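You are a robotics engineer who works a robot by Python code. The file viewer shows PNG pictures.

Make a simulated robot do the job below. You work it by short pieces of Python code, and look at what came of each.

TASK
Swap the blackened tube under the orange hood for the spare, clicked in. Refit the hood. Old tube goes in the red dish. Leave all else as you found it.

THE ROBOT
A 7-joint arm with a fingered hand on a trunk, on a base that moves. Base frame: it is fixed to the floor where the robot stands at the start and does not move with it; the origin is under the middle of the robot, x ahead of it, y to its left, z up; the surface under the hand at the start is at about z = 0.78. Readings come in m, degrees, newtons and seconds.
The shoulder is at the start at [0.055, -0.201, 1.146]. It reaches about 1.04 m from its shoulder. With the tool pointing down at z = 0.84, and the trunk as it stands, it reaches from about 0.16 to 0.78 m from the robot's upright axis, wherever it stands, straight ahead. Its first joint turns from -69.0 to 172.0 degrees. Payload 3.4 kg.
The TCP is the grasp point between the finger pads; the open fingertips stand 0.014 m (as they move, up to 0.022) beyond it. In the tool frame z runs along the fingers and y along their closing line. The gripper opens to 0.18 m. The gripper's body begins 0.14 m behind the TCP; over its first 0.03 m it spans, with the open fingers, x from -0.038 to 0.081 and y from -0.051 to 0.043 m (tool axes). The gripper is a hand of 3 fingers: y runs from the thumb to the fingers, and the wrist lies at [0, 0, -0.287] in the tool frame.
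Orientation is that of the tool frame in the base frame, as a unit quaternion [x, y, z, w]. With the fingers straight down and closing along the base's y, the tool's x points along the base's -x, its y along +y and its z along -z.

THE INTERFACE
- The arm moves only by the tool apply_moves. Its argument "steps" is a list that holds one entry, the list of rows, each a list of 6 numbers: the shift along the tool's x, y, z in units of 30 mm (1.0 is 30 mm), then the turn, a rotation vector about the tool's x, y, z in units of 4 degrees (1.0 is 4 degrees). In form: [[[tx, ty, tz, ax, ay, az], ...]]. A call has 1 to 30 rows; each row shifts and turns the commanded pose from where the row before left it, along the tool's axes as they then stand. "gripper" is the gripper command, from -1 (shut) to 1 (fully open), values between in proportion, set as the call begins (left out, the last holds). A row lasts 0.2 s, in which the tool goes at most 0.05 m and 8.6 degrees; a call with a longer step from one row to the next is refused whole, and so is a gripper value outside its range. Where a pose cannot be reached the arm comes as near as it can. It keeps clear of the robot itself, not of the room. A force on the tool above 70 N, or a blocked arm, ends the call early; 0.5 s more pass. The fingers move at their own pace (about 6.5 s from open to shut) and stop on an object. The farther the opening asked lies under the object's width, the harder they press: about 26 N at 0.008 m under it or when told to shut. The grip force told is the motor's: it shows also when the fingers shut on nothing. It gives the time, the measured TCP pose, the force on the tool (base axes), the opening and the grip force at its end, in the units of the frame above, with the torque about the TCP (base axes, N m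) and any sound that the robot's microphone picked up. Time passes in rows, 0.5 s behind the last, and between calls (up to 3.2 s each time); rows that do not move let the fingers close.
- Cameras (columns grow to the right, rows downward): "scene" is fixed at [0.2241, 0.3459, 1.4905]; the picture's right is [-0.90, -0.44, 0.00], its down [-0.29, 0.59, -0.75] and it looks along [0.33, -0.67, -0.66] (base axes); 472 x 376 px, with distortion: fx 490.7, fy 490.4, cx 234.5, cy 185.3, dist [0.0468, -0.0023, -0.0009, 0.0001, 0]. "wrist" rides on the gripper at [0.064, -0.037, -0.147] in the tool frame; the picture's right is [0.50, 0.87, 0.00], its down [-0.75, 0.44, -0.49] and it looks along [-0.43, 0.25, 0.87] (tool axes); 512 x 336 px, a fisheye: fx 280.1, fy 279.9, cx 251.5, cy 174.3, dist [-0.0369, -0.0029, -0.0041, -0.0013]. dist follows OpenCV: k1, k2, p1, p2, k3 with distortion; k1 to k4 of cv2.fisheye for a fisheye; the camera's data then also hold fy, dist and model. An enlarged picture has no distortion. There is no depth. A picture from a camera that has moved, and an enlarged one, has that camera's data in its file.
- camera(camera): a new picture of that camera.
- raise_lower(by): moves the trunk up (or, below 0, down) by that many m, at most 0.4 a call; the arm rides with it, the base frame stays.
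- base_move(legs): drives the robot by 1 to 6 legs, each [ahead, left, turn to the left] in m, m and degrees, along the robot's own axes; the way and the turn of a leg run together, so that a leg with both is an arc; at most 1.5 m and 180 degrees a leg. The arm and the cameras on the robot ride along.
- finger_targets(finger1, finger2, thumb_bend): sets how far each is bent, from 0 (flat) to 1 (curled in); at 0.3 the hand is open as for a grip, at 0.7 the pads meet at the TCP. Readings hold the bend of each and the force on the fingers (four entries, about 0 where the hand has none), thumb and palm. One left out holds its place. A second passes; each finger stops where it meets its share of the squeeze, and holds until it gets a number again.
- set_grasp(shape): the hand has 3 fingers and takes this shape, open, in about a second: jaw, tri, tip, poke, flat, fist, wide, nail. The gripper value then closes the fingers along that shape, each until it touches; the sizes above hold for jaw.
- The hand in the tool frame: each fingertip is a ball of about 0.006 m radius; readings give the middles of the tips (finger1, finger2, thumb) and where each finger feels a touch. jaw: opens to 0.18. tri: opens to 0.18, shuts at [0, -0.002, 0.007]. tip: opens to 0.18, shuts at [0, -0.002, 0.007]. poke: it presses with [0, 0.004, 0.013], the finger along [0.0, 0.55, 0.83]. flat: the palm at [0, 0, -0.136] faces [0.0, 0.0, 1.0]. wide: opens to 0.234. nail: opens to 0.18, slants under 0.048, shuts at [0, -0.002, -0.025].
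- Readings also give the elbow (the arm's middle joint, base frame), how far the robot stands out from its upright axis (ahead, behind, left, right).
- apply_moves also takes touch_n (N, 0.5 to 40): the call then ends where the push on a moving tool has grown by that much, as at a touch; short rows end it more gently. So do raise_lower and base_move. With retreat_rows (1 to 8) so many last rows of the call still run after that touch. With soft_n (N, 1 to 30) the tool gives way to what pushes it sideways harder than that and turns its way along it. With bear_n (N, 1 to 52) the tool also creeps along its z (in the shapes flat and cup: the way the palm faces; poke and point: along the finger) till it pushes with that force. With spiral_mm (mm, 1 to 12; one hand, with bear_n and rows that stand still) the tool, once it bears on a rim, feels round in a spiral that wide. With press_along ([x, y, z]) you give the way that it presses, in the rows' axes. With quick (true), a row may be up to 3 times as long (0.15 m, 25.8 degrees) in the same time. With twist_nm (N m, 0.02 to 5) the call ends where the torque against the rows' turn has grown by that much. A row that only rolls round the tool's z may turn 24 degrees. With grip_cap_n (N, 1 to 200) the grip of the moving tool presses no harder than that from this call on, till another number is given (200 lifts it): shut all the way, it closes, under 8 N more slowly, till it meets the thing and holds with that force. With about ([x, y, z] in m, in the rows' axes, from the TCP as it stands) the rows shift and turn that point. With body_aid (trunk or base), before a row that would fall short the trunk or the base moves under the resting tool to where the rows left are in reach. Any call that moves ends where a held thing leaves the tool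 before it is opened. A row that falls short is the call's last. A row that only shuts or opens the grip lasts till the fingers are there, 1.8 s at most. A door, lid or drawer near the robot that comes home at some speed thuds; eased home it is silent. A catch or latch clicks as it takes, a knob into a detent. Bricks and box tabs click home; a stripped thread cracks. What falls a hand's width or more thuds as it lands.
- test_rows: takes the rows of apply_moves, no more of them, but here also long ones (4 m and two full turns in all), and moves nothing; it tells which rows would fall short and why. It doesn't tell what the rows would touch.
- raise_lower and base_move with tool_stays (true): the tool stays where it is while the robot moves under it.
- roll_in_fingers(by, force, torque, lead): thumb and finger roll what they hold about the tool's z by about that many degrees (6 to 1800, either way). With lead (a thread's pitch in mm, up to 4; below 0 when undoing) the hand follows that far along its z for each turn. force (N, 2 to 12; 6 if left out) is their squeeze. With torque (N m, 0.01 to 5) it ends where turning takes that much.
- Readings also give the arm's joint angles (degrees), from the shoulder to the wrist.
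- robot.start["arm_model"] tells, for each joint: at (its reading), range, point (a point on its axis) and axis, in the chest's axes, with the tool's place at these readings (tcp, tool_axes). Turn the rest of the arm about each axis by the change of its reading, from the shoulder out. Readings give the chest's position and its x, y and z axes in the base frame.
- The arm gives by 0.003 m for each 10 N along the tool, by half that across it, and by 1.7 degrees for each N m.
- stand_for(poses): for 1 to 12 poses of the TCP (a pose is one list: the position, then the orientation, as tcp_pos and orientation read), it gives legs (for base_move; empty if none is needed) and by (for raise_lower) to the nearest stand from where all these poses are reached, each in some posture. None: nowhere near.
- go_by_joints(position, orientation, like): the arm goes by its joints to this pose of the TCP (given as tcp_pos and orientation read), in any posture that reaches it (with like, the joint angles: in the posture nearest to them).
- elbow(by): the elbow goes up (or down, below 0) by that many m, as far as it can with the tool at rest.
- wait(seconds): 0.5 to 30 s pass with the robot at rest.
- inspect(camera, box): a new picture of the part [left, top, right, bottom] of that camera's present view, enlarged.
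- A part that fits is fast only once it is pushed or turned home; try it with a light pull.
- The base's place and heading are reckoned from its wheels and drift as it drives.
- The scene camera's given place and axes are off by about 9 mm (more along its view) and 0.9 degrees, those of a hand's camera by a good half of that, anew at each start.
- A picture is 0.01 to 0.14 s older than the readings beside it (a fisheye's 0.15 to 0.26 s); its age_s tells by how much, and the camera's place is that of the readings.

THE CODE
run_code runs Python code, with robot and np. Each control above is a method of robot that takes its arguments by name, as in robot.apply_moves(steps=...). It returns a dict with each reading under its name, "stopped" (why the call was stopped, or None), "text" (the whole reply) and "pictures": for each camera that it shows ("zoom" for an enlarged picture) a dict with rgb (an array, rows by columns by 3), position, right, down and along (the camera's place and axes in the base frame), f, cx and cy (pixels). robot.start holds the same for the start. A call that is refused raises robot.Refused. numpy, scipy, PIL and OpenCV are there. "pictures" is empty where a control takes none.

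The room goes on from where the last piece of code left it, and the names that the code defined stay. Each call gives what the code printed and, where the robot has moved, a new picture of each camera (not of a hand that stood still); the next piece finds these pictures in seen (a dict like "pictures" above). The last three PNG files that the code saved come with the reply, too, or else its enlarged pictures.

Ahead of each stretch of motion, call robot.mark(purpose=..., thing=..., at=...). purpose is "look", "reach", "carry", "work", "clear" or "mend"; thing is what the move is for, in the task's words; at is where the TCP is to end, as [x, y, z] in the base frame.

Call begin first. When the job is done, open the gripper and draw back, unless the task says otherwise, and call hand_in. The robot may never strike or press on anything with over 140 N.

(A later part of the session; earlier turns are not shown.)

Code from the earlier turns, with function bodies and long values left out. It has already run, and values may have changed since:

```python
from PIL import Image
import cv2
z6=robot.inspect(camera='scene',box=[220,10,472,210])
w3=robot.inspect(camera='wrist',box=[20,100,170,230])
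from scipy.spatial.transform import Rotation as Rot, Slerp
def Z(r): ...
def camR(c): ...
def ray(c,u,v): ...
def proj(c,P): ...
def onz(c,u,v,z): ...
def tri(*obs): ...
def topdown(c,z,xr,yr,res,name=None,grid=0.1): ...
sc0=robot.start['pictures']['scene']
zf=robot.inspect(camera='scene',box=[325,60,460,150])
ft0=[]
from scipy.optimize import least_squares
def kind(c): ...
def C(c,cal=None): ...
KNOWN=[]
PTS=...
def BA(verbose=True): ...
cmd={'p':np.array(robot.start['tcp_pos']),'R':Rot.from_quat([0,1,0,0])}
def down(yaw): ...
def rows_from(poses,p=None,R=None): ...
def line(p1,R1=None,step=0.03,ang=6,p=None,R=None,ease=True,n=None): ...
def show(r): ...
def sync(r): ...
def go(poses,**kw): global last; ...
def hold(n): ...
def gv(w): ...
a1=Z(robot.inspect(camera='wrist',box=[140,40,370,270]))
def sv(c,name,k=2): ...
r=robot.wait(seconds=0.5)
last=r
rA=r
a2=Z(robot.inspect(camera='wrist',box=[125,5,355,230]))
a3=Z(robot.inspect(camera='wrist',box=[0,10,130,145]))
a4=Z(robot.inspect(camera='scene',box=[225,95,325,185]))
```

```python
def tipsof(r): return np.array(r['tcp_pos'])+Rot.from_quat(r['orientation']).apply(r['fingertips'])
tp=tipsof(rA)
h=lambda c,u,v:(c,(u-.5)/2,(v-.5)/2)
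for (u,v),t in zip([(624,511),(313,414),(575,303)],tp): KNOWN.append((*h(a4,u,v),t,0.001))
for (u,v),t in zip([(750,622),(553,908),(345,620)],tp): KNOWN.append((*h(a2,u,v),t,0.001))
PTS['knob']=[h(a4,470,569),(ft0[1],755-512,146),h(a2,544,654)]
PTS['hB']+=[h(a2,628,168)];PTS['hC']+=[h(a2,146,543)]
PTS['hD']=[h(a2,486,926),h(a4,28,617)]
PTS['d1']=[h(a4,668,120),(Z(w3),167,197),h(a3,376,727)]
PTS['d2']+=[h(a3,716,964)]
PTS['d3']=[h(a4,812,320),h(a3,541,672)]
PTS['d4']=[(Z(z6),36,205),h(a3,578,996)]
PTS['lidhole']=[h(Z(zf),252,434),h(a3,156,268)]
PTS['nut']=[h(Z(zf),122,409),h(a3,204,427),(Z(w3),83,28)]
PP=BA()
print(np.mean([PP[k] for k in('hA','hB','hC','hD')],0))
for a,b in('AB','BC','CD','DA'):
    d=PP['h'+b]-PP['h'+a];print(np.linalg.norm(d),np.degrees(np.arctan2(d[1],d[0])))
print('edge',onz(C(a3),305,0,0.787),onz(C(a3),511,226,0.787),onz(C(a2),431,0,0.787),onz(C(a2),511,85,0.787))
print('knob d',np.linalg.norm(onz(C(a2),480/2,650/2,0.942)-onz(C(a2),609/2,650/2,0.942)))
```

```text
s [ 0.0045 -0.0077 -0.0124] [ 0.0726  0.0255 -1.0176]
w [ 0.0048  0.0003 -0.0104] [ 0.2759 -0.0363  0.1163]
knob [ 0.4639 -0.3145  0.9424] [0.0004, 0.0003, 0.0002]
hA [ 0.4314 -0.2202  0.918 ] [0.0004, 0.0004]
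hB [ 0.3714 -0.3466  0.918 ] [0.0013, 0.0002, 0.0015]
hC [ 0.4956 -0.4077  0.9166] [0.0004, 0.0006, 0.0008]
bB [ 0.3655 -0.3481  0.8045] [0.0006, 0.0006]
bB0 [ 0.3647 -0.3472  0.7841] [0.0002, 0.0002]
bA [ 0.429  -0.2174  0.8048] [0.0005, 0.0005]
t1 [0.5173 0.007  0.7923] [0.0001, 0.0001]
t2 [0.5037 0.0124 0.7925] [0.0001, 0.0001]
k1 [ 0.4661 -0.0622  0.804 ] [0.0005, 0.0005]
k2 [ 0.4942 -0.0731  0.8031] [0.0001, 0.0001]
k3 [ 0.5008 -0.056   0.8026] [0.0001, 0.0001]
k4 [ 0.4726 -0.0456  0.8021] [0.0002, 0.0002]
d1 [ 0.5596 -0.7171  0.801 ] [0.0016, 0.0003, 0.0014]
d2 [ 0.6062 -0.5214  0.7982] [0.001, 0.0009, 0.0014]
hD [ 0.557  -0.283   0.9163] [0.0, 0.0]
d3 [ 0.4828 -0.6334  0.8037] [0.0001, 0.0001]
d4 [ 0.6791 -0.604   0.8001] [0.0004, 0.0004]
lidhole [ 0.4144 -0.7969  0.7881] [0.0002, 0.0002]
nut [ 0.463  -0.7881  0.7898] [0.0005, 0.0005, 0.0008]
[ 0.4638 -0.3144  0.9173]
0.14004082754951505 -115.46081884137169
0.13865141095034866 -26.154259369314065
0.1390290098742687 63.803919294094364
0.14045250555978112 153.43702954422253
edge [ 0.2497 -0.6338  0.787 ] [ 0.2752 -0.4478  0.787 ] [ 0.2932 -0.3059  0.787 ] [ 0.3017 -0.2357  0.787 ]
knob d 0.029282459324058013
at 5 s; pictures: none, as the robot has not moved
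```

```python
sync(last)
robot.mark(purpose='reach',thing='orange hood',at=[0.4639,-0.3145,0.942])
r=go(line([0.4639,-0.3145,0.942],down(0),n=6)+[(np.array([0.4639,-0.3145,0.942]),down(0))],gripper=gv(0.044))
a5=Z(robot.inspect(camera='scene',box=[240,130,310,195]))
a6=Z(robot.inspect(camera='wrist',box=[185,115,305,235]))
```

```text
{'stopped': None, 'clock': 6.8, 'tcp_pos': [0.4639, -0.3143, 0.9418], 'orientation': [0.0, 1.0, 0.001, -0.002], 'wrist_force': [-0.2, -0.1, 0.6], 'ft_torque': [-0.01, 0.01, -0.05], 'grip_width': 0.0434, 'finger_force': 0.2, 'finger forces': [0.0, 0.0, 0.0, 0.0, 0.1, 0.1], 'fingertips': [[0.0246, 0.014, 0.0065], [-0.0242, 0.0135, 0.0069], [0.0001, -0.0277, 0.0077]], 'joint angles': [-17.3, 128.8, 14.8, 110.4, -60.0, 66.6, 117.4], 'elbow': [0.1844, -0.4958, 1.3605]}
{"joints allow a turn about the tool's z of": [70.0, -290.0]}
err [ 0.      0.0002 -0.0002] [0.1146 0.2292 0.    ]
at 7 s; pictures: scene, wrist, 027_zoom.png, 028_zoom.png
```

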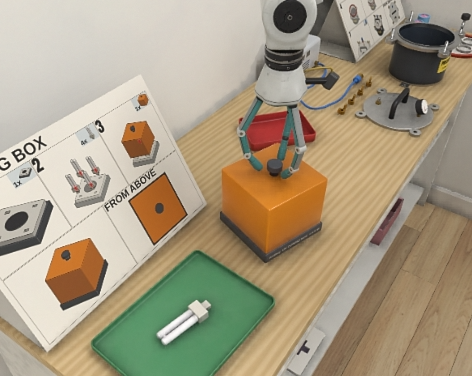

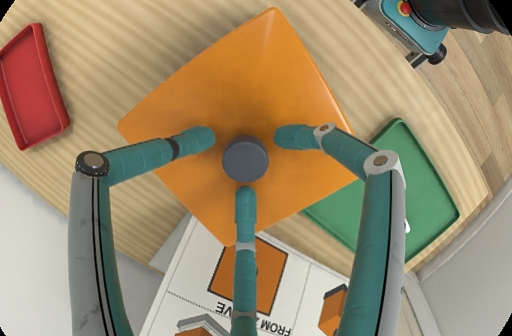

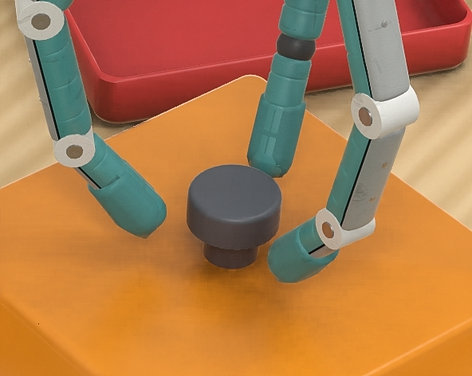

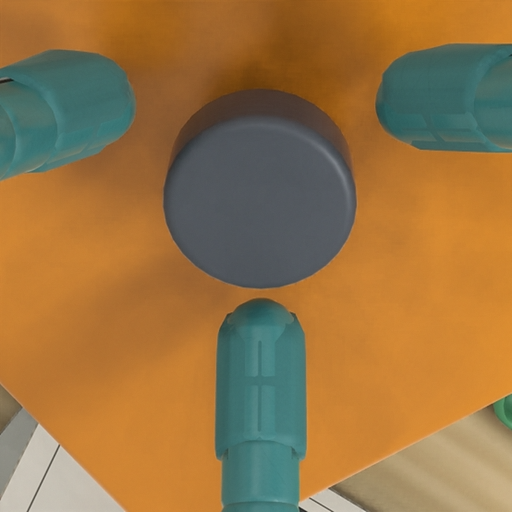

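```python
r=go(hold(2),gripper=-1);rHood=r
print(r['text'])
if 0.02<r['grip_width']<0.036:
    robot.mark(purpose='carry',thing='orange hood',at=[0.4639,-0.3145,1.08])
    r=go(line([0.4639,-0.3145,0.967],n=6))
a5=Z(robot.inspect(camera='scene',box=[205,120,345,270]))
a6=Z(robot.inspect(camera='wrist',box=[185,115,305,235]))
```

```text
{'stopped': None, 'clock': 8.2, 'tcp_pos': [0.4641, -0.3146, 0.9416], 'orientation': [0.0, 1.0, 0.001, -0.002], 'wrist_force': [-0.1, -0.8, -0.1], 'ft_torque': [0.01, -0.01, -0.01], 'grip_width': 0.0256, 'finger_force': 17.9, 'finger forces': [16.7, 17.2, 0.0, 0.0, 17.8, 0.0], 'fingertips': [[0.0156, 0.0095, 0.0077], [-0.0163, 0.0109, 0.0074], [0.0003, -0.017, 0.0057]], 'joint angles': [-17.3, 128.7, 14.8, 110.5, -60.0, 66.6, 117.4], 'elbow': [0.1844, -0.4958, 1.3605]}
{'mean force': [-0.05, -0.17, 0.12], 'touch': [[0.0121, 0.0074, 0.0067], [-0.0136, 0.008, 0.0071], [0.0002, -0.0136, 0.0062]], "joints allow a turn about the tool's z of": [70.0, -290.0]}
err [ 0.0002 -0.0001 -0.0004] [0.1146 0.2292 0.    ]
clock: 8.2
tcp_pos: [0.4641, -0.3146, 0.9416]
orientation: [0.0, 1.0, 0.001, -0.002]
wrist_force: [-0.1, -0.8, -0.1]
mean force: [-0.05, -0.17, 0.12]
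ft_torque: [0.01, -0.01, -0.01]
grip_width: 0.0256
finger_force: 17.9
shape: jaw
bend: [0.65, 0.65, 0.64]
finger forces: [16.7, 17.2, 0.0, 0.0, 17.8, 0.0]
fingertips: [[0.0156, 0.0095, 0.0077], [-0.0163, 0.0109, 0.0074], [0.0003, -0.017, 0.0057]]
touch: [[0.0121, 0.0074, 0.0067], [-0.0136, 0.008, 0.0071], [0.0002, -0.0136, 0.0062]]
joint angles: [-17.3, 128.7, 14.8, 110.5, -60.0, 66.6, 117.4]
elbow: [0.1844, -0.4958, 1.3605]
joints allow a turn about the tool's z of: [70.0, -290.0]
trunk travel left (down, up): [-0.254, 0.288]
robot x, y, heading: [-0.0004, -0.0003, -0.0]
stands out: [0.55, 0.256, 0.238, 0.589]
chest position: [0.0394, -0.0061, 1.1486]
chest axes: [[0.9927, 0.0006, -0.1204], [0.0, 1.0, 0.0052], [0.1204, -0.0052, 0.9927]]
{'stopped': None, 'clock': 10.0, 'tcp_pos': [0.4646, -0.316, 0.9671], 'orientation': [-0.001, 1.0, -0.002, 0.001], 'wrist_force': [0.4, -0.6, -2.9], 'ft_torque': [-0.01, 0.0, -0.04], 'grip_width': 0.0263, 'finger_force': 25.9, 'finger forces': [24.2, 24.4, 0.1, 0.0, 25.8, 0.0], 'fingertips': [[0.0137, 0.0109, 0.0068], [-0.0163, 0.0109, 0.0074], [0.0003, -0.017, 0.0057]], 'joint angles': [-14.8, 129.4, 15.2, 109.8, -58.4, 69.2, 116.8], 'elbow': [0.174, -0.4932, 1.3688]}
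{'touch': [[0.0125, 0.0086, 0.0071], [-0.0134, 0.0076, 0.007], [0.0002, -0.0144, 0.0062]], "joints allow a turn about the tool's z of": [70.0, -290.0]}
err [ 0.0007 -0.0015  0.0001] [-0.2292 -0.1146  0.1146]
at 10 s; pictures: scene, wrist, 032_zoom.png, 033_zoom.png
```

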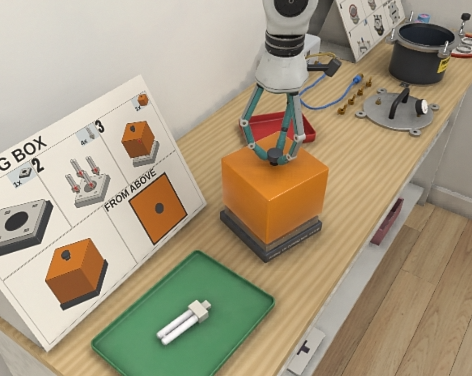

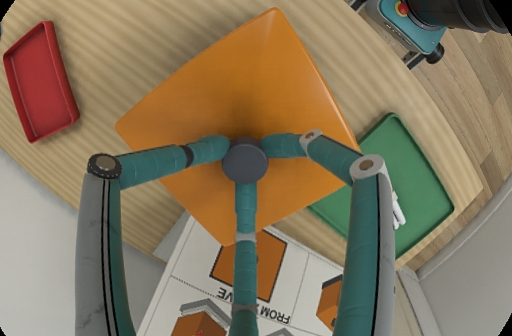

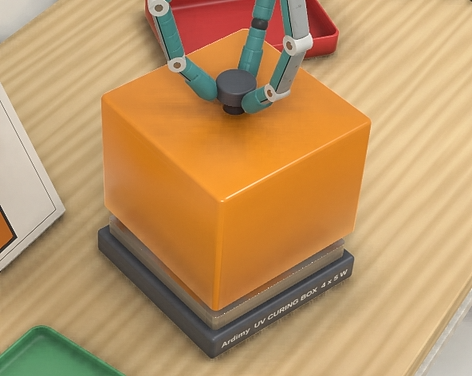

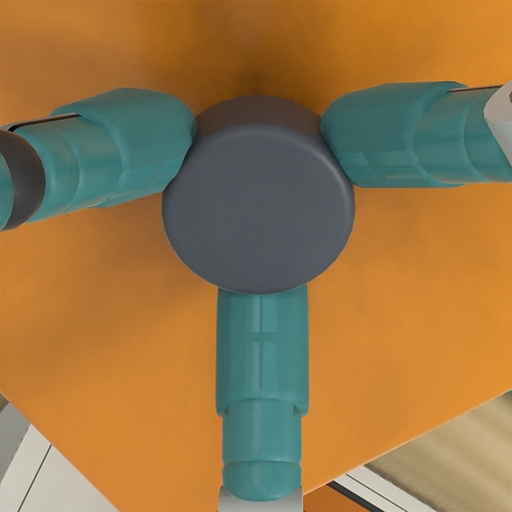

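```python
sync(last)
r=go(line([0.4639,-0.3145,1.085],down(0),n=14))
b1=Z(robot.inspect(camera='scene',box=[210,140,335,270]));sv(b1,'b1.png')
```

```text
{'stopped': None, 'clock': 13.2, 'tcp_pos': [0.464, -0.3136, 1.085], 'orientation': [0.0, 1.0, 0.0, 0.001], 'wrist_force': [-0.1, -0.1, -2.0], 'ft_torque': [-0.03, -0.03, -0.01], 'grip_width': 0.0266, 'finger_force': 26.1, 'finger forces': [24.1, 24.2, 0.1, 0.0, 25.6, 0.0], 'fingertips': [[0.0137, 0.0109, 0.0068], [-0.0163, 0.0109, 0.0074], [0.0003, -0.017, 0.0057]], 'joint angles': [-6.5, 132.1, 19.1, 102.3, -50.0, 83.0, 112.1], 'elbow': [0.1466, -0.4767, 1.3971]}
{'touch': [[0.0116, 0.0086, 0.007], [-0.0129, 0.0078, 0.0068], [0.0, -0.0141, 0.0071]], "joints allow a turn about the tool's z of": [70.0, -290.0]}
err [0.0001 0.0009 0.    ] [ 0.     -0.1146  0.    ]
at 13 s; pictures: scene, wrist, b1.png
```

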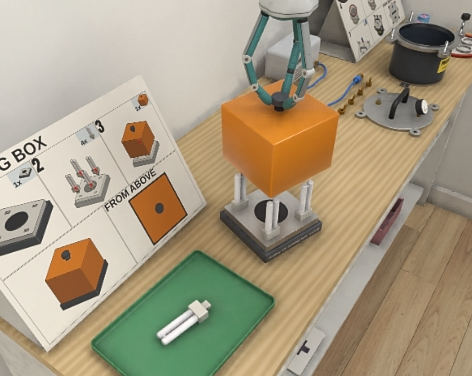

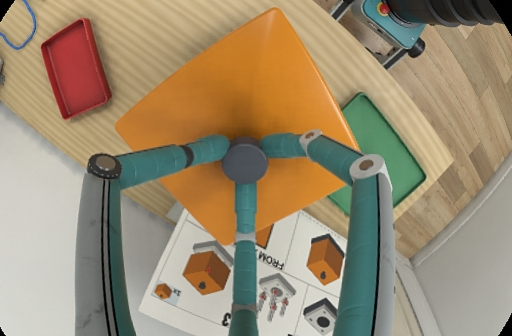

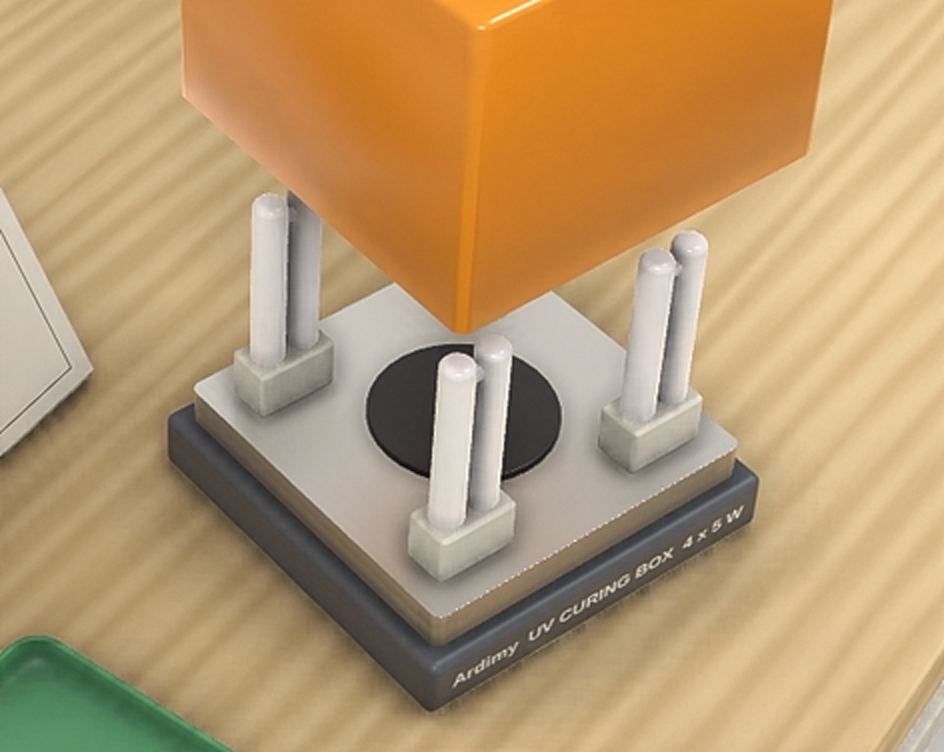

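```python
def path(wps,step=0.03,ang=6,n=None,rad=0.05):
    # rounded polyline through waypoints (p,R), eased
    P=[cmd['p']]+[np.array(w[0],float) for w in wps]; Rs=[cmd['R']]
    for w in wps: Rs.append(w[1] if w[1] is not None else Rs[-1])
    L=[max(np.linalg.norm(P[i+1]-P[i])/step,np.degrees((Rs[i].inv()*Rs[i+1]).magnitude())/ang,1e-3) for i in range(len(P)-1)]
    T=np.r_[0,np.cumsum(L)]; sl=Slerp(T,Rot.concatenate(Rs)); P=np.array(P)
    n=n or int(np.ceil(1.35*T[-1])); t=np.arange(1,n+1)/n; t=(0.4*t+0.6*(1-np.cos(np.pi*t))/2)*T[-1]
    out=[]
    for s in t:
        s=min(s,T[-1]); w=min(rad/step,s,T[-1]-s); ss=np.clip(s+np.linspace(-w,w,15),0,T[-1])
        out.append((np.array([np.interp(ss,T,P[:,k]).mean() for k in range(3)]),sl(ss).mean()))
    return out
sync(last)
robot.mark(purpose='carry',thing='orange hood',at=[0.38,-0.52,0.92])
ps=path([([0.38,-0.52,1.085],down(0)),([0.38,-0.52,0.934],down(0))],step=0.028)
print(len(ps))
r=go(ps)
if not r['stopped']:
    sync(r); r=go(line([0.38,-0.52,0.910],down(0),n=8,ease=False),touch_n=2.5)
b2=Z(robot.inspect(camera='scene',box=[210,135,335,265]));sv(b2,'b2.png')
b3=Z(robot.inspect(camera='scene',box=[290,90,420,220]));sv(b3,'b3.png',1)
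```

```text
19
{'stopped': 'stopped in row 19: the held thing left the tool; the commanded pose is now the measured one', 'clock': 17.6, 'tcp_pos': [0.3793, -0.5195, 0.9336], 'orientation': [0.0, 1.0, 0.0, 0.001], 'wrist_force': [-0.2, -0.5, 0.3], 'ft_torque': [-0.01, 0.03, -0.01], 'grip_width': 0.0113, 'finger_force': 0.0, 'finger forces': [0.0, 0.1, 0.0, 0.0, 0.0, 0.1], 'fingertips': [[0.006, 0.0036, 0.0055], [-0.0068, 0.0032, 0.0069], [0.0002, -0.01, 0.0057]], 'joint angles': [36.9, 108.5, -33.2, 104.4, -75.4, 84.3, 93.9], 'elbow': [0.0261, -0.5705, 1.2519]}
{"joints allow a turn about the tool's z of": [110.0, -260.0], 'stopped in row 19': 'the held thing left the tool; the commanded pose is now the measured one'}
err [-0.0007  0.0005 -0.0004] [ 0.     -0.1146  0.    ]
at 18 s; pictures: scene, wrist, b2.png, b3.png
```

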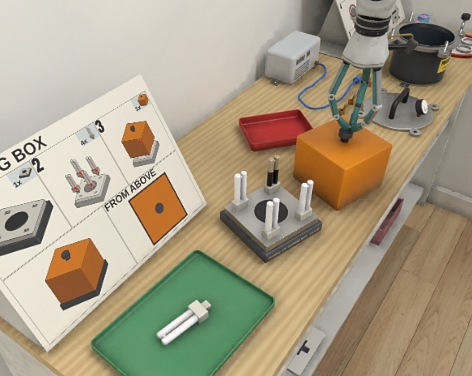

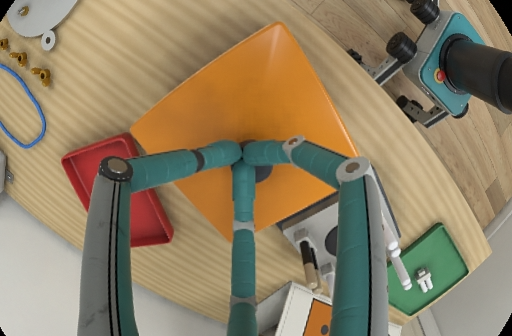

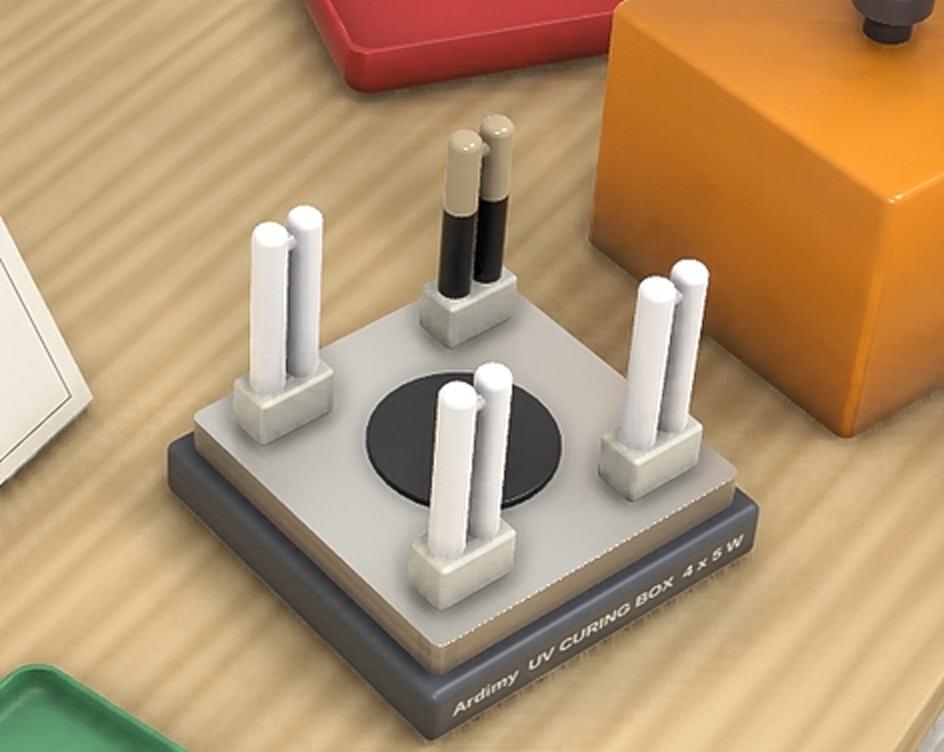

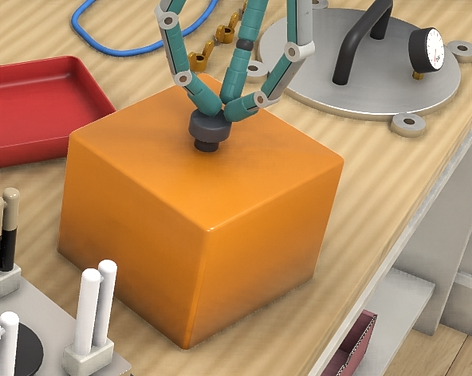

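```python
print(last['text']);rB=last
c1=Z(robot.inspect(camera='wrist',box=[120,10,370,250]));sv(c1,'c1.png')
c2=Z(robot.inspect(camera='wrist',box=[270,180,420,310]));sv(c2,'c2.png')
c3=Z(robot.inspect(camera='scene',box=[310,100,385,160]));sv(c3,'c3.png')
print(tri((C(b3),209,121),(C(seen['wrist']),255,166)))
```

```text
clock: 17.6
tcp_pos: [0.3793, -0.5195, 0.9336]
orientation: [0.0, 1.0, 0.0, 0.001]
wrist_force: [-0.2, -0.5, 0.3]
ft_torque: [-0.01, 0.03, -0.01]
grip_width: 0.0113
finger_force: 0.0
shape: jaw
bend: [0.7, 0.7, 0.67]
finger forces: [0.0, 0.1, 0.0, 0.0, 0.0, 0.1]
fingertips: [[0.006, 0.0036, 0.0055], [-0.0068, 0.0032, 0.0069], [0.0002, -0.01, 0.0057]]
joint angles: [36.9, 108.5, -33.2, 104.4, -75.4, 84.3, 93.9]
elbow: [0.0261, -0.5705, 1.2519]
joints allow a turn about the tool's z of: [110.0, -260.0]
trunk travel left (down, up): [-0.255, 0.288]
robot x, y, heading: [-0.0004, -0.0003, -0.0]
stands out: [0.438, 0.256, 0.238, 0.663]
chest position: [0.0378, -0.0077, 1.1488]
chest axes: [[0.9928, 0.0008, -0.1199], [0.0, 1.0, 0.0064], [0.1199, -0.0063, 0.9928]]
stopped in row 19: the held thing left the tool; the commanded pose is now the measured one
(array([ 0.3864, -0.5091,  0.916 ]), [0.0011, 0.0011])
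at 18 s; pictures: c1.png, c2.png, c3.png
```

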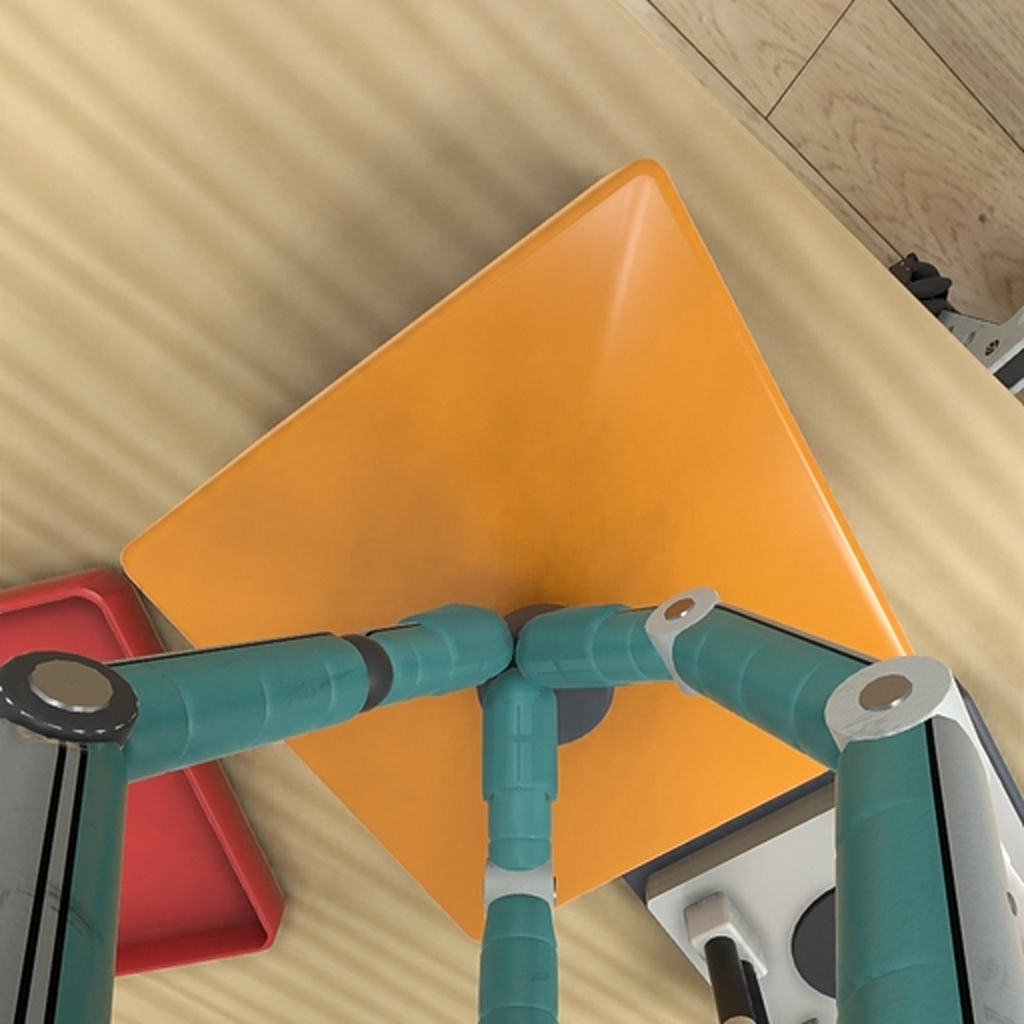

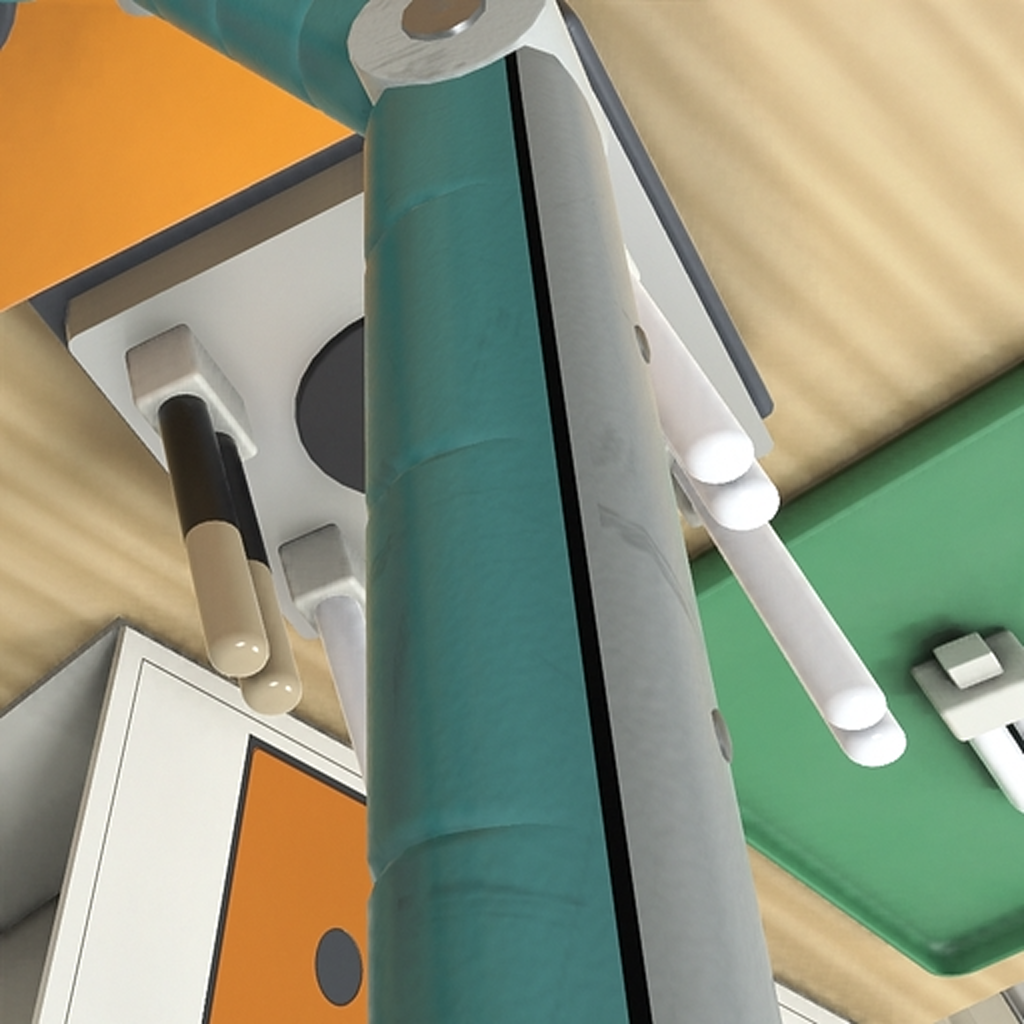

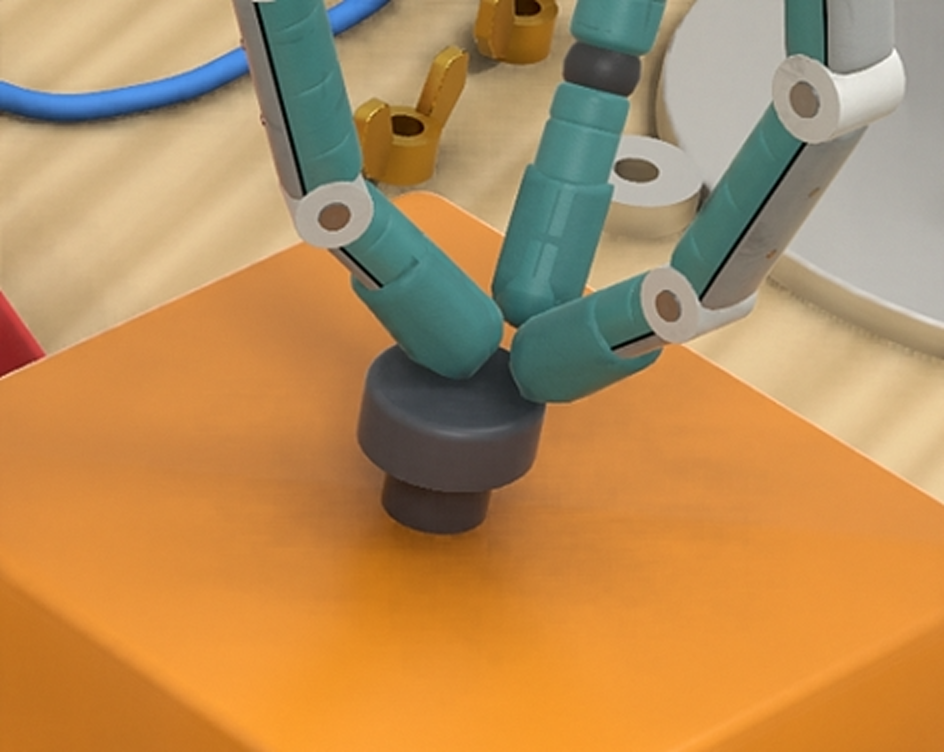

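```python
for n,a,b in [('Cin',(464,146),(271,688)),('Cout',(497,131),(236,648)),('Bin',(656,294),(748,500)),('Bout',(689,277),(722,454)),('Ain',(493,381),(857,705)),('Aout',(458,399),(878,742)),
  ('Cblk-u+v',(449,312),(255,453)),('Cblk-u-v',(516,280),(197,376)),('plA',(440,646),(773,449))]:
    PTS[n]=[h(b2,*a),h(c2,*b)]
PTS['bA']+=[h(c2,772,411)]
PTS['k2']+=[h(c2,944,718)];PTS['k3']+=[h(c2,961,741)]
PTS['d2']+=[h(c1,273,946)]
PTS['h2B']=[h(c1,650,170),(b3,343,161)];PTS['h2C']=[h(c1,123,560),h(c3,422,191)]
PTS['lidhole']+=[h(c3,636,170)];PTS['nut']+=[h(c3,407,125)]
tp=tipsof(rB)
for (u,v),t in zip([(545,366),(467,342),(528,292)],tp): KNOWN.append((*h(c3,u,v),t,0.001))
PP=BA()
yawB=np.radians(-26.1);U=np.array([np.cos(yawB),np.sin(yawB),0]);V=np.array([-np.sin(yawB),np.cos(yawB),0]);UP=np.array([0,0,1.])
O=PP['knob']*[1,1,0]
box=lambda p:np.array([(p-O)@U,(p-O)@V,p[2]])
for n in ['Cin','Cout','Bin','Bout','Ain','Aout','Cblk-u+v','Cblk-u-v','plA','bA','bB','bB0']: print(n,box(PP[n]))
zt=PP['Cin'][2]
for a in[(270,240),(305,223)]:print('D',box(onz(C(b2),a[0]/2,a[1]/2,zt)))
zp=PP['plA'][2]
for a in[(448,347),(193,415),(737,472),(464,440)]:print('pl',box(onz(C(b2),a[0]/2,a[1]/2,zp)))
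for a in[(185,324),(126,351),(68,342)]:print('pl',box(onz(C(c2),a[0]/2,a[1]/2,zp)))
```

```text
s [ 0.0007 -0.0056 -0.0115] [ 0.2189  0.3015 -1.0443]
w [ 0.0049  0.0012 -0.0115] [ 0.4869 -0.1067  0.2616]
knob [ 0.4638 -0.315   0.9425] [0.0003, 0.0004, 0.0004]
hA [ 0.4314 -0.2207  0.9178] [0.0005, 0.0005]
hB [ 0.3709 -0.347   0.9184] [0.0013, 0.0003, 0.0014]
hC [ 0.4952 -0.4086  0.9168] [0.0004, 0.0007, 0.001]
bB [ 0.3648 -0.3489  0.8048] [0.0006, 0.0006]
bB0 [ 0.364  -0.3481  0.7845] [0.0002, 0.0002]
bA [ 0.4286 -0.2184  0.8044] [0.0007, 0.0004, 0.0004]
t1 [0.5175 0.0059 0.7917] [0.0, 0.0]
t2 [0.5039 0.0114 0.792 ] [0.0001, 0.0001]
k1 [ 0.4662 -0.0631  0.8036] [0.0005, 0.0005]
k2 [ 0.4944 -0.074   0.8032] [0.0005, 0.0004, 0.0007]
k3 [ 0.501  -0.0571  0.8021] [0.0002, 0.0001, 0.0001]
k4 [ 0.4727 -0.0465  0.8016] [0.0002, 0.0002]
d1 [ 0.5577 -0.7185  0.8023] [0.0017, 0.0004, 0.0014]
d2 [ 0.6043 -0.5221  0.7998] [0.0012, 0.0001, 0.0015, 0.0008]
hD [ 0.5567 -0.2836  0.9166] [0.0002, 0.0002]
d3 [ 0.4811 -0.6342  0.8052] [0.0001, 0.0001]
d4 [ 0.6771 -0.605   0.8015] [0.0004, 0.0004]
lidhole [ 0.4121 -0.7976  0.7902] [0.0002, 0.0003, 0.0002]
nut [ 0.4604 -0.7888  0.7919] [0.0002, 0.0006, 0.0008, 0.0006]
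Cin [ 0.491 -0.367  0.903] [0.0, 0.0]
Cout [ 0.4846 -0.3803  0.9029] [0.0001, 0.0001]
Bin [ 0.4048 -0.3239  0.9043] [0.0006, 0.0006]
Bout [ 0.3985 -0.3368  0.9044] [0.0003, 0.0003]
Ain [ 0.4354 -0.2619  0.9044] [0.0002, 0.0002]
Aout [ 0.4415 -0.2491  0.9046] [0.0002, 0.0002]
Cblk-u+v [ 0.4872 -0.3564  0.837 ] [0.0004, 0.0004]
Cblk-u-v [ 0.4732 -0.3834  0.8373] [0.0001, 0.0001]
plA [ 0.4317 -0.2263  0.8194] [0.0003, 0.0003]
h2B [ 0.292  -0.5424  0.8932] [0.0001, 0.0001]
h2C [ 0.4162 -0.6057  0.8934] [0.0005, 0.0005]
Cin [ 0.0473 -0.0347  0.903 ]
Cout [ 0.0474 -0.0494  0.9029]
Bin [-0.049  -0.034   0.9043]
Bout [-0.0491 -0.0482  0.9044]
Ain [-0.0489  0.0352  0.9044]
Aout [-0.049   0.0494  0.9046]
Cblk-u+v [ 0.0392 -0.0269  0.837 ]
Cblk-u-v [ 0.0386 -0.0572  0.8373]
plA [-0.0679  0.0656  0.8194]
bA [-0.0741  0.0713  0.8044]
bB [-0.074  -0.074   0.8049]
bB0 [-0.0751 -0.0736  0.7845]
D [0.0464 0.0491 0.903 ]
D [0.0465 0.0344 0.903 ]
pl [ 0.0396 -0.0281  0.8194]
pl [0.0649 0.0663 0.8194]
pl [-0.0672 -0.0672  0.8194]
pl [-0.0002 -0.0018  0.8194]
pl [ 0.0381 -0.0573  0.8194]
pl [ 0.0544 -0.058   0.8194]
pl [ 0.0648 -0.0686  0.8194]
at 18 s; pictures: none, as the robot has not moved
```

```python
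RB=Rot.from_quat(rB['orientation']);pB=np.array(rB['tcp_pos'])
er=np.array([.866,.5,0]);el=np.array([-.5,.866,0])
for nm,a,b in[('distal',(668,304),(679,610)),('knuckle',(803,98),(886,690))]:
    def f(x):
        out=[]
        for (c,u,v),s in((h(c3,*a),1),(h(c1,*b),-1)):
            P=pB+RB.apply(er*x[0]+el*x[2]*s+[0,0,x[1]]);o,d=ray(C(c),u,v);w=P-o;out.append(w-d*(w@d))
        return np.concatenate(out)
    s=least_squares(f,[.03,-.02,.007],x_scale=.001);print(nm,s.x,np.abs(s.fun).max())
print(camR(sc0).T@[0,0,1], 'cam in tool',RB.inv().apply(C(c1)['position']-pB))
def handR(a,t,alpha):
    al=np.radians(alpha);a=np.array(a,float);t=np.array(t,float)
    z=-a*np.cos(al)-t*np.sin(al);y=-t*np.cos(al)+a*np.sin(al)
    return Rot.from_matrix(np.c_[np.cross(y,z),y,z])
PIN=np.array([0,0.0118,0.007])
def gripPose(c,a,t,alpha,af,tf):
    R=handR(a,t,alpha);return np.array(c)+np.array(a)*af+np.array(t)*tf-R.apply(PIN),R
yawB=np.radians(-26.2);U=np.array([np.cos(yawB),np.sin(yawB),0]);V=np.array([-np.sin(yawB),np.cos(yawB),0])
cC=np.array([0.4878,-0.3737,0.8285])
pC,RC=gripPose(cC,UP,U,25,0.005,-0.001);print(pC,RC.as_quat())
def pl(p,R): return [float(x) for x in np.r_[p,R.as_quat()]]
print('C',robot.stand_for(poses=[pl(pC,RC),pl(pC+[0,0,.12],RC)])['text'])
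hd=lambda d:np.array([np.cos(np.radians(d)),np.sin(np.radians(d)),0])
cD=np.mean([PP[k] for k in('d1','d2','d3','d4')],0);cD[2]=0.795;print(cD)
for d in(42,25,10):
    pD,RD=gripPose(cD+hd(d)*0.035,-hd(d),UP,25,0.005,0);print('D',d,robot.stand_for(poses=[pl(pD,RD)])['text'])
pS,RS=gripPose([0.4836,-0.060,0.794],hd(68.5),UP,25,0.005,0)
print('S',pS,robot.stand_for(poses=[pl(pS,RS)])['text'])
print('S+C',robot.stand_for(poses=[pl(pS,RS),pl(pS+[0,0,.06],RS),pl(pC,RC)])['text'])
sync(last)
t=robot.test_rows(steps=[rows_from(path([(cmd['p']+[0.01,0.02,0.05],down(10)),(pC+[0,0,.125],RC),(pC,RC)],ang=7))]);print(t['text'])
```

```text
distal [ 0.0344 -0.0214  0.0073] 0.0007371565264288754
knuckle [ 0.0526 -0.0699  0.009 ] 0.0002298878419675493
[ 0.     -0.7501 -0.6614] cam in tool [ 0.0706 -0.0365 -0.1568]
[ 0.4992 -0.3793  0.8349] [-0.5159  0.8288  0.1838 -0.1144]
C legs: []
by: 0.0
[ 0.58   -0.6199  0.795 ]
D 42 legs: [[0.0, -0.075, 0.0]]
by: -0.1
D 25 legs: []
by: -0.1
D 10 legs: []
by: 0.0
S [ 0.4859 -0.0541  0.8077] legs: []
by: -0.2
S+C legs: []
by: -0.2
every row is in reach
fingertips at the last pose, as now bent (base frame): [[0.491, -0.383, 0.829], [0.497, -0.371, 0.829], [0.505, -0.383, 0.823]]
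at 18 s; pictures: scene, wrist
```

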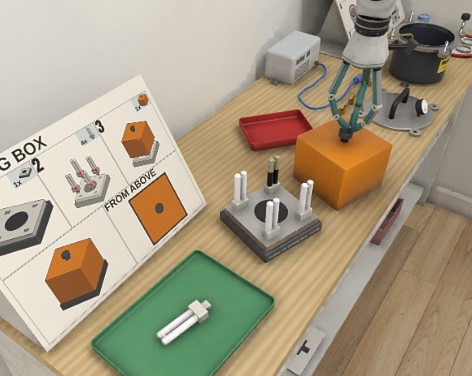

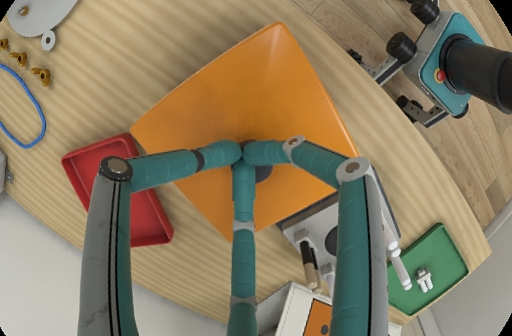

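```python
sync(last)
robot.mark(purpose='reach',thing='blackened tube',at=[float(x) for x in pC])
ps=path([(cmd['p']+[0.012,0.018,0.04],down(8)),(pC+[0,0,.135],RC),(pC+[0,0,.10],RC)],ang=6,rad=0.04)
r=go(ps,gripper=gv(0.05));rC=r
d1=Z(robot.inspect(camera='scene',box=[235,125,315,205]));sv(d1,'d1.png')
d2=Z(robot.inspect(camera='wrist',box=[150,40,340,230]));sv(d2,'d2.png')
```

```text
{'stopped': None, 'clock': 22.0, 'tcp_pos': [0.5001, -0.3798, 0.9343], 'orientation': [-0.516, 0.828, 0.186, -0.114], 'wrist_force': [0.3, 0.4, 0.5], 'ft_torque': [0.02, 0.03, 0.03], 'grip_width': 0.0491, 'finger_force': 0.1, 'finger forces': [0.0, 0.1, 0.0, 0.0, 0.1, 0.1], 'fingertips': [[0.0275, 0.0167, 0.0076], [-0.0268, 0.0161, 0.0076], [0.0005, -0.0307, 0.0076]], 'joint angles': [-41.8, 129.0, 25.1, 76.0, -44.4, 91.5, 28.4], 'elbow': [0.2638, -0.4925, 1.2909]}
{"joints allow a turn about the tool's z of": [160.0, -210.0]}
err [ 0.0009 -0.0005 -0.0006] [0.2548 0.1066 0.0211]
at 22 s; pictures: scene, wrist, d1.png, d2.png
```

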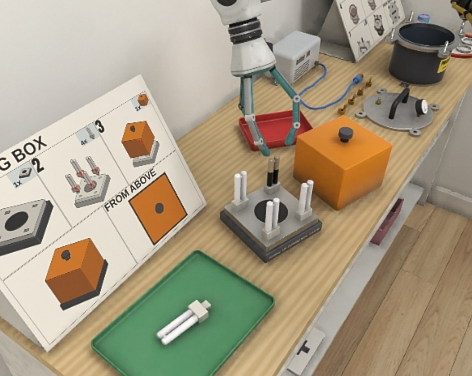

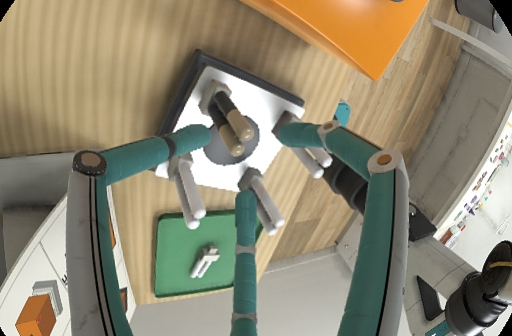

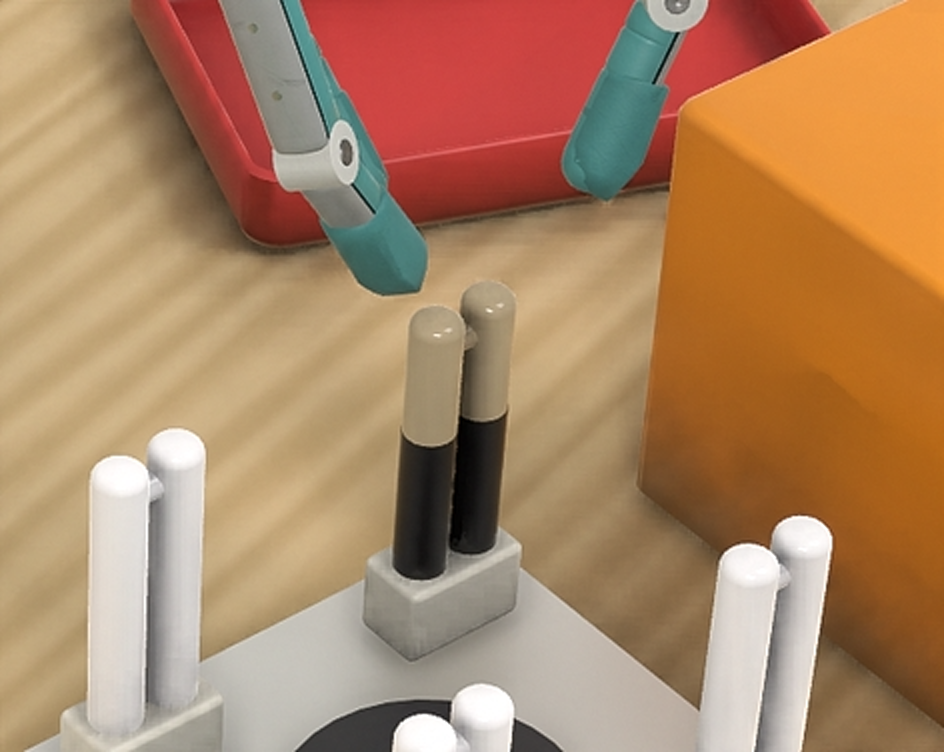

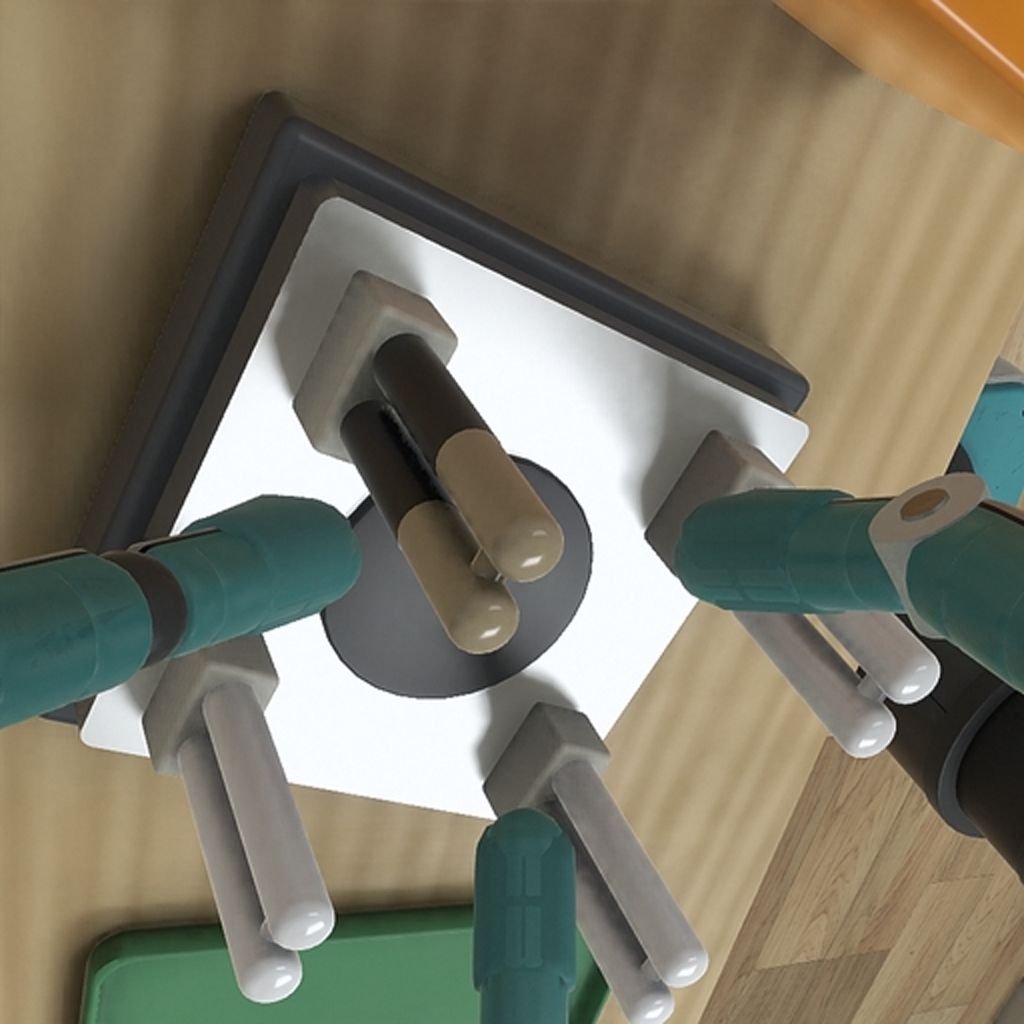

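```python
for n,b in [('Cin',(481,617)),('Cout',(525,544)),('Bin',(866,728)),('Bout',(910,673)),('Ain',(682,961)),('Aout',(649,1002))]: PTS[n].append(h(d2,*b))
PTS['Cin'][0]=h(d1,436,333);PTS['Cout'][0]=h(d1,488,308);PTS['Bin'][0]=h(d1,748,572);PTS['Bout'][0]=h(d1,802,545)
PTS['Din']=[h(d1,176,457),h(d2,302,917)];PTS['Dout']=[h(d1,119,485),h(d2,270,972)]
PTS['plB']=[h(b2,735,472),h(d2,808,427)];PTS['plD']=[h(b2,194,415),h(d2,83,742)];PTS['plC']=[h(c2,69,343),h(d2,329,198)]
PTS['bB'].append(h(d2,809,385))
tp=tipsof(rC)
for (u,v),t in zip([(592,167),(398,262)],tp): KNOWN.append((*h(d1,u,v),t,0.001))
PP=BA()
O=PP['knob']*[1,1,0]
for n in ['Cin','Cout','Bin','Bout','Ain','Aout','Din','Dout','Cblk-u+v','Cblk-u-v','plA','plB','plC','plD']: print(n,box(PP[n]))
d3=Z(robot.inspect(camera='wrist',box=[178,235,234,291]));sv(d3,'d3.png')
```

```text
s [ 0.     -0.0042 -0.0115] [ 0.3403  0.3001 -0.9028]
w [ 0.0056  0.0018 -0.0097] [ 0.5391 -0.4104  0.263 ]
knob [ 0.4647 -0.3155  0.942 ] [0.0004, 0.0009, 0.001]
hA [ 0.4328 -0.2218  0.9166] [0.0006, 0.0006]
hB [ 0.372  -0.3473  0.9177] [0.0016, 0.0007, 0.0019]
hC [ 0.496  -0.4091  0.9165] [0.0006, 0.0011, 0.0016]
bB [ 0.3669 -0.3503  0.8024] [0.0009, 0.0009, 0.0009]
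bB0 [ 0.3654 -0.3491  0.7834] [0.0004, 0.0004]
bA [ 0.4304 -0.2197  0.8028] [0.0005, 0.0004, 0.0004]
t1 [0.5202 0.0045 0.789 ] [0.0, 0.0]
t2 [0.5065 0.01   0.7892] [0.0001, 0.0001]
k1 [ 0.4685 -0.0645  0.8012] [0.0004, 0.0004]
k2 [ 0.4966 -0.0754  0.8008] [0.0004, 0.0003, 0.0005]
k3 [ 0.5033 -0.0586  0.7996] [0.0002, 0.0003, 0.0002]
k4 [ 0.4751 -0.0479  0.7992] [0.0003, 0.0003]
d1 [ 0.5585 -0.7199  0.8024] [0.0016, 0.0003, 0.0015]
d2 [ 0.6053 -0.5232  0.7997] [0.001, 0.0004, 0.0012, 0.0009]
hD [ 0.5575 -0.284   0.9165] [0.0, 0.0]
d3 [ 0.4816 -0.6345  0.8057] [0.0001, 0.0001]
d4 [ 0.6779 -0.606   0.8021] [0.0002, 0.0002]
lidhole [ 0.4126 -0.7993  0.7898] [0.0001, 0.0001, 0.0001]
nut [ 0.461  -0.7903  0.7918] [0.0003, 0.0005, 0.0011, 0.0007]
Cin [ 0.4917 -0.3679  0.9023] [0.0001, 0.0002, 0.0001]
Cout [ 0.4854 -0.3808  0.9024] [0.0, 0.0004, 0.0004]
Bin [ 0.4061 -0.3257  0.9025] [0.0005, 0.001, 0.001]
Bout [ 0.3997 -0.3384  0.9027] [0.0003, 0.001, 0.001]
Ain [ 0.4368 -0.264   0.9023] [0.0003, 0.0011, 0.0011]
Aout [ 0.443  -0.2514  0.9022] [0.0005, 0.0012, 0.0013]
Cblk-u+v [ 0.4883 -0.3575  0.8362] [0.0005, 0.0005]
Cblk-u-v [ 0.4743 -0.3844  0.8367] [0.0, 0.0]
plA [ 0.4333 -0.2276  0.8178] [0.0003, 0.0003]
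h2B [ 0.2929 -0.5421  0.8932] [0.0003, 0.0003]
h2C [ 0.4164 -0.6052  0.894 ] [0.0005, 0.0005]
Din [ 0.5221 -0.3063  0.9019] [0.0004, 0.0004]
Dout [ 0.5284 -0.2931  0.9018] [0.0004, 0.0004]
plB [ 0.3762 -0.3474  0.8175] [0.0001, 0.0001]
plD [ 0.5528 -0.286   0.8181] [0.0002, 0.0002]
plC [ 0.4942 -0.4047  0.8169] [0.0002, 0.0002]
Cin [ 0.0473 -0.035   0.9023]
Cout [ 0.0474 -0.0494  0.9024]
Bin [-0.0481 -0.0349  0.9026]
Bout [-0.0483 -0.0492  0.9027]
Ain [-0.0479  0.034   0.9023]
Aout [-0.0479  0.048   0.9023]
Din [0.0474 0.0337 0.9019]
Dout [0.0472 0.0484 0.9018]
Cblk-u+v [ 0.0397 -0.0272  0.8362]
Cblk-u-v [ 0.039  -0.0575  0.8367]
plA [-0.067   0.0651  0.8178]
plB [-0.0655 -0.0676  0.8175]
plC [ 0.0657 -0.0669  0.8169]
plD [0.066  0.0654 0.8181]
at 22 s; pictures: d3.png
```

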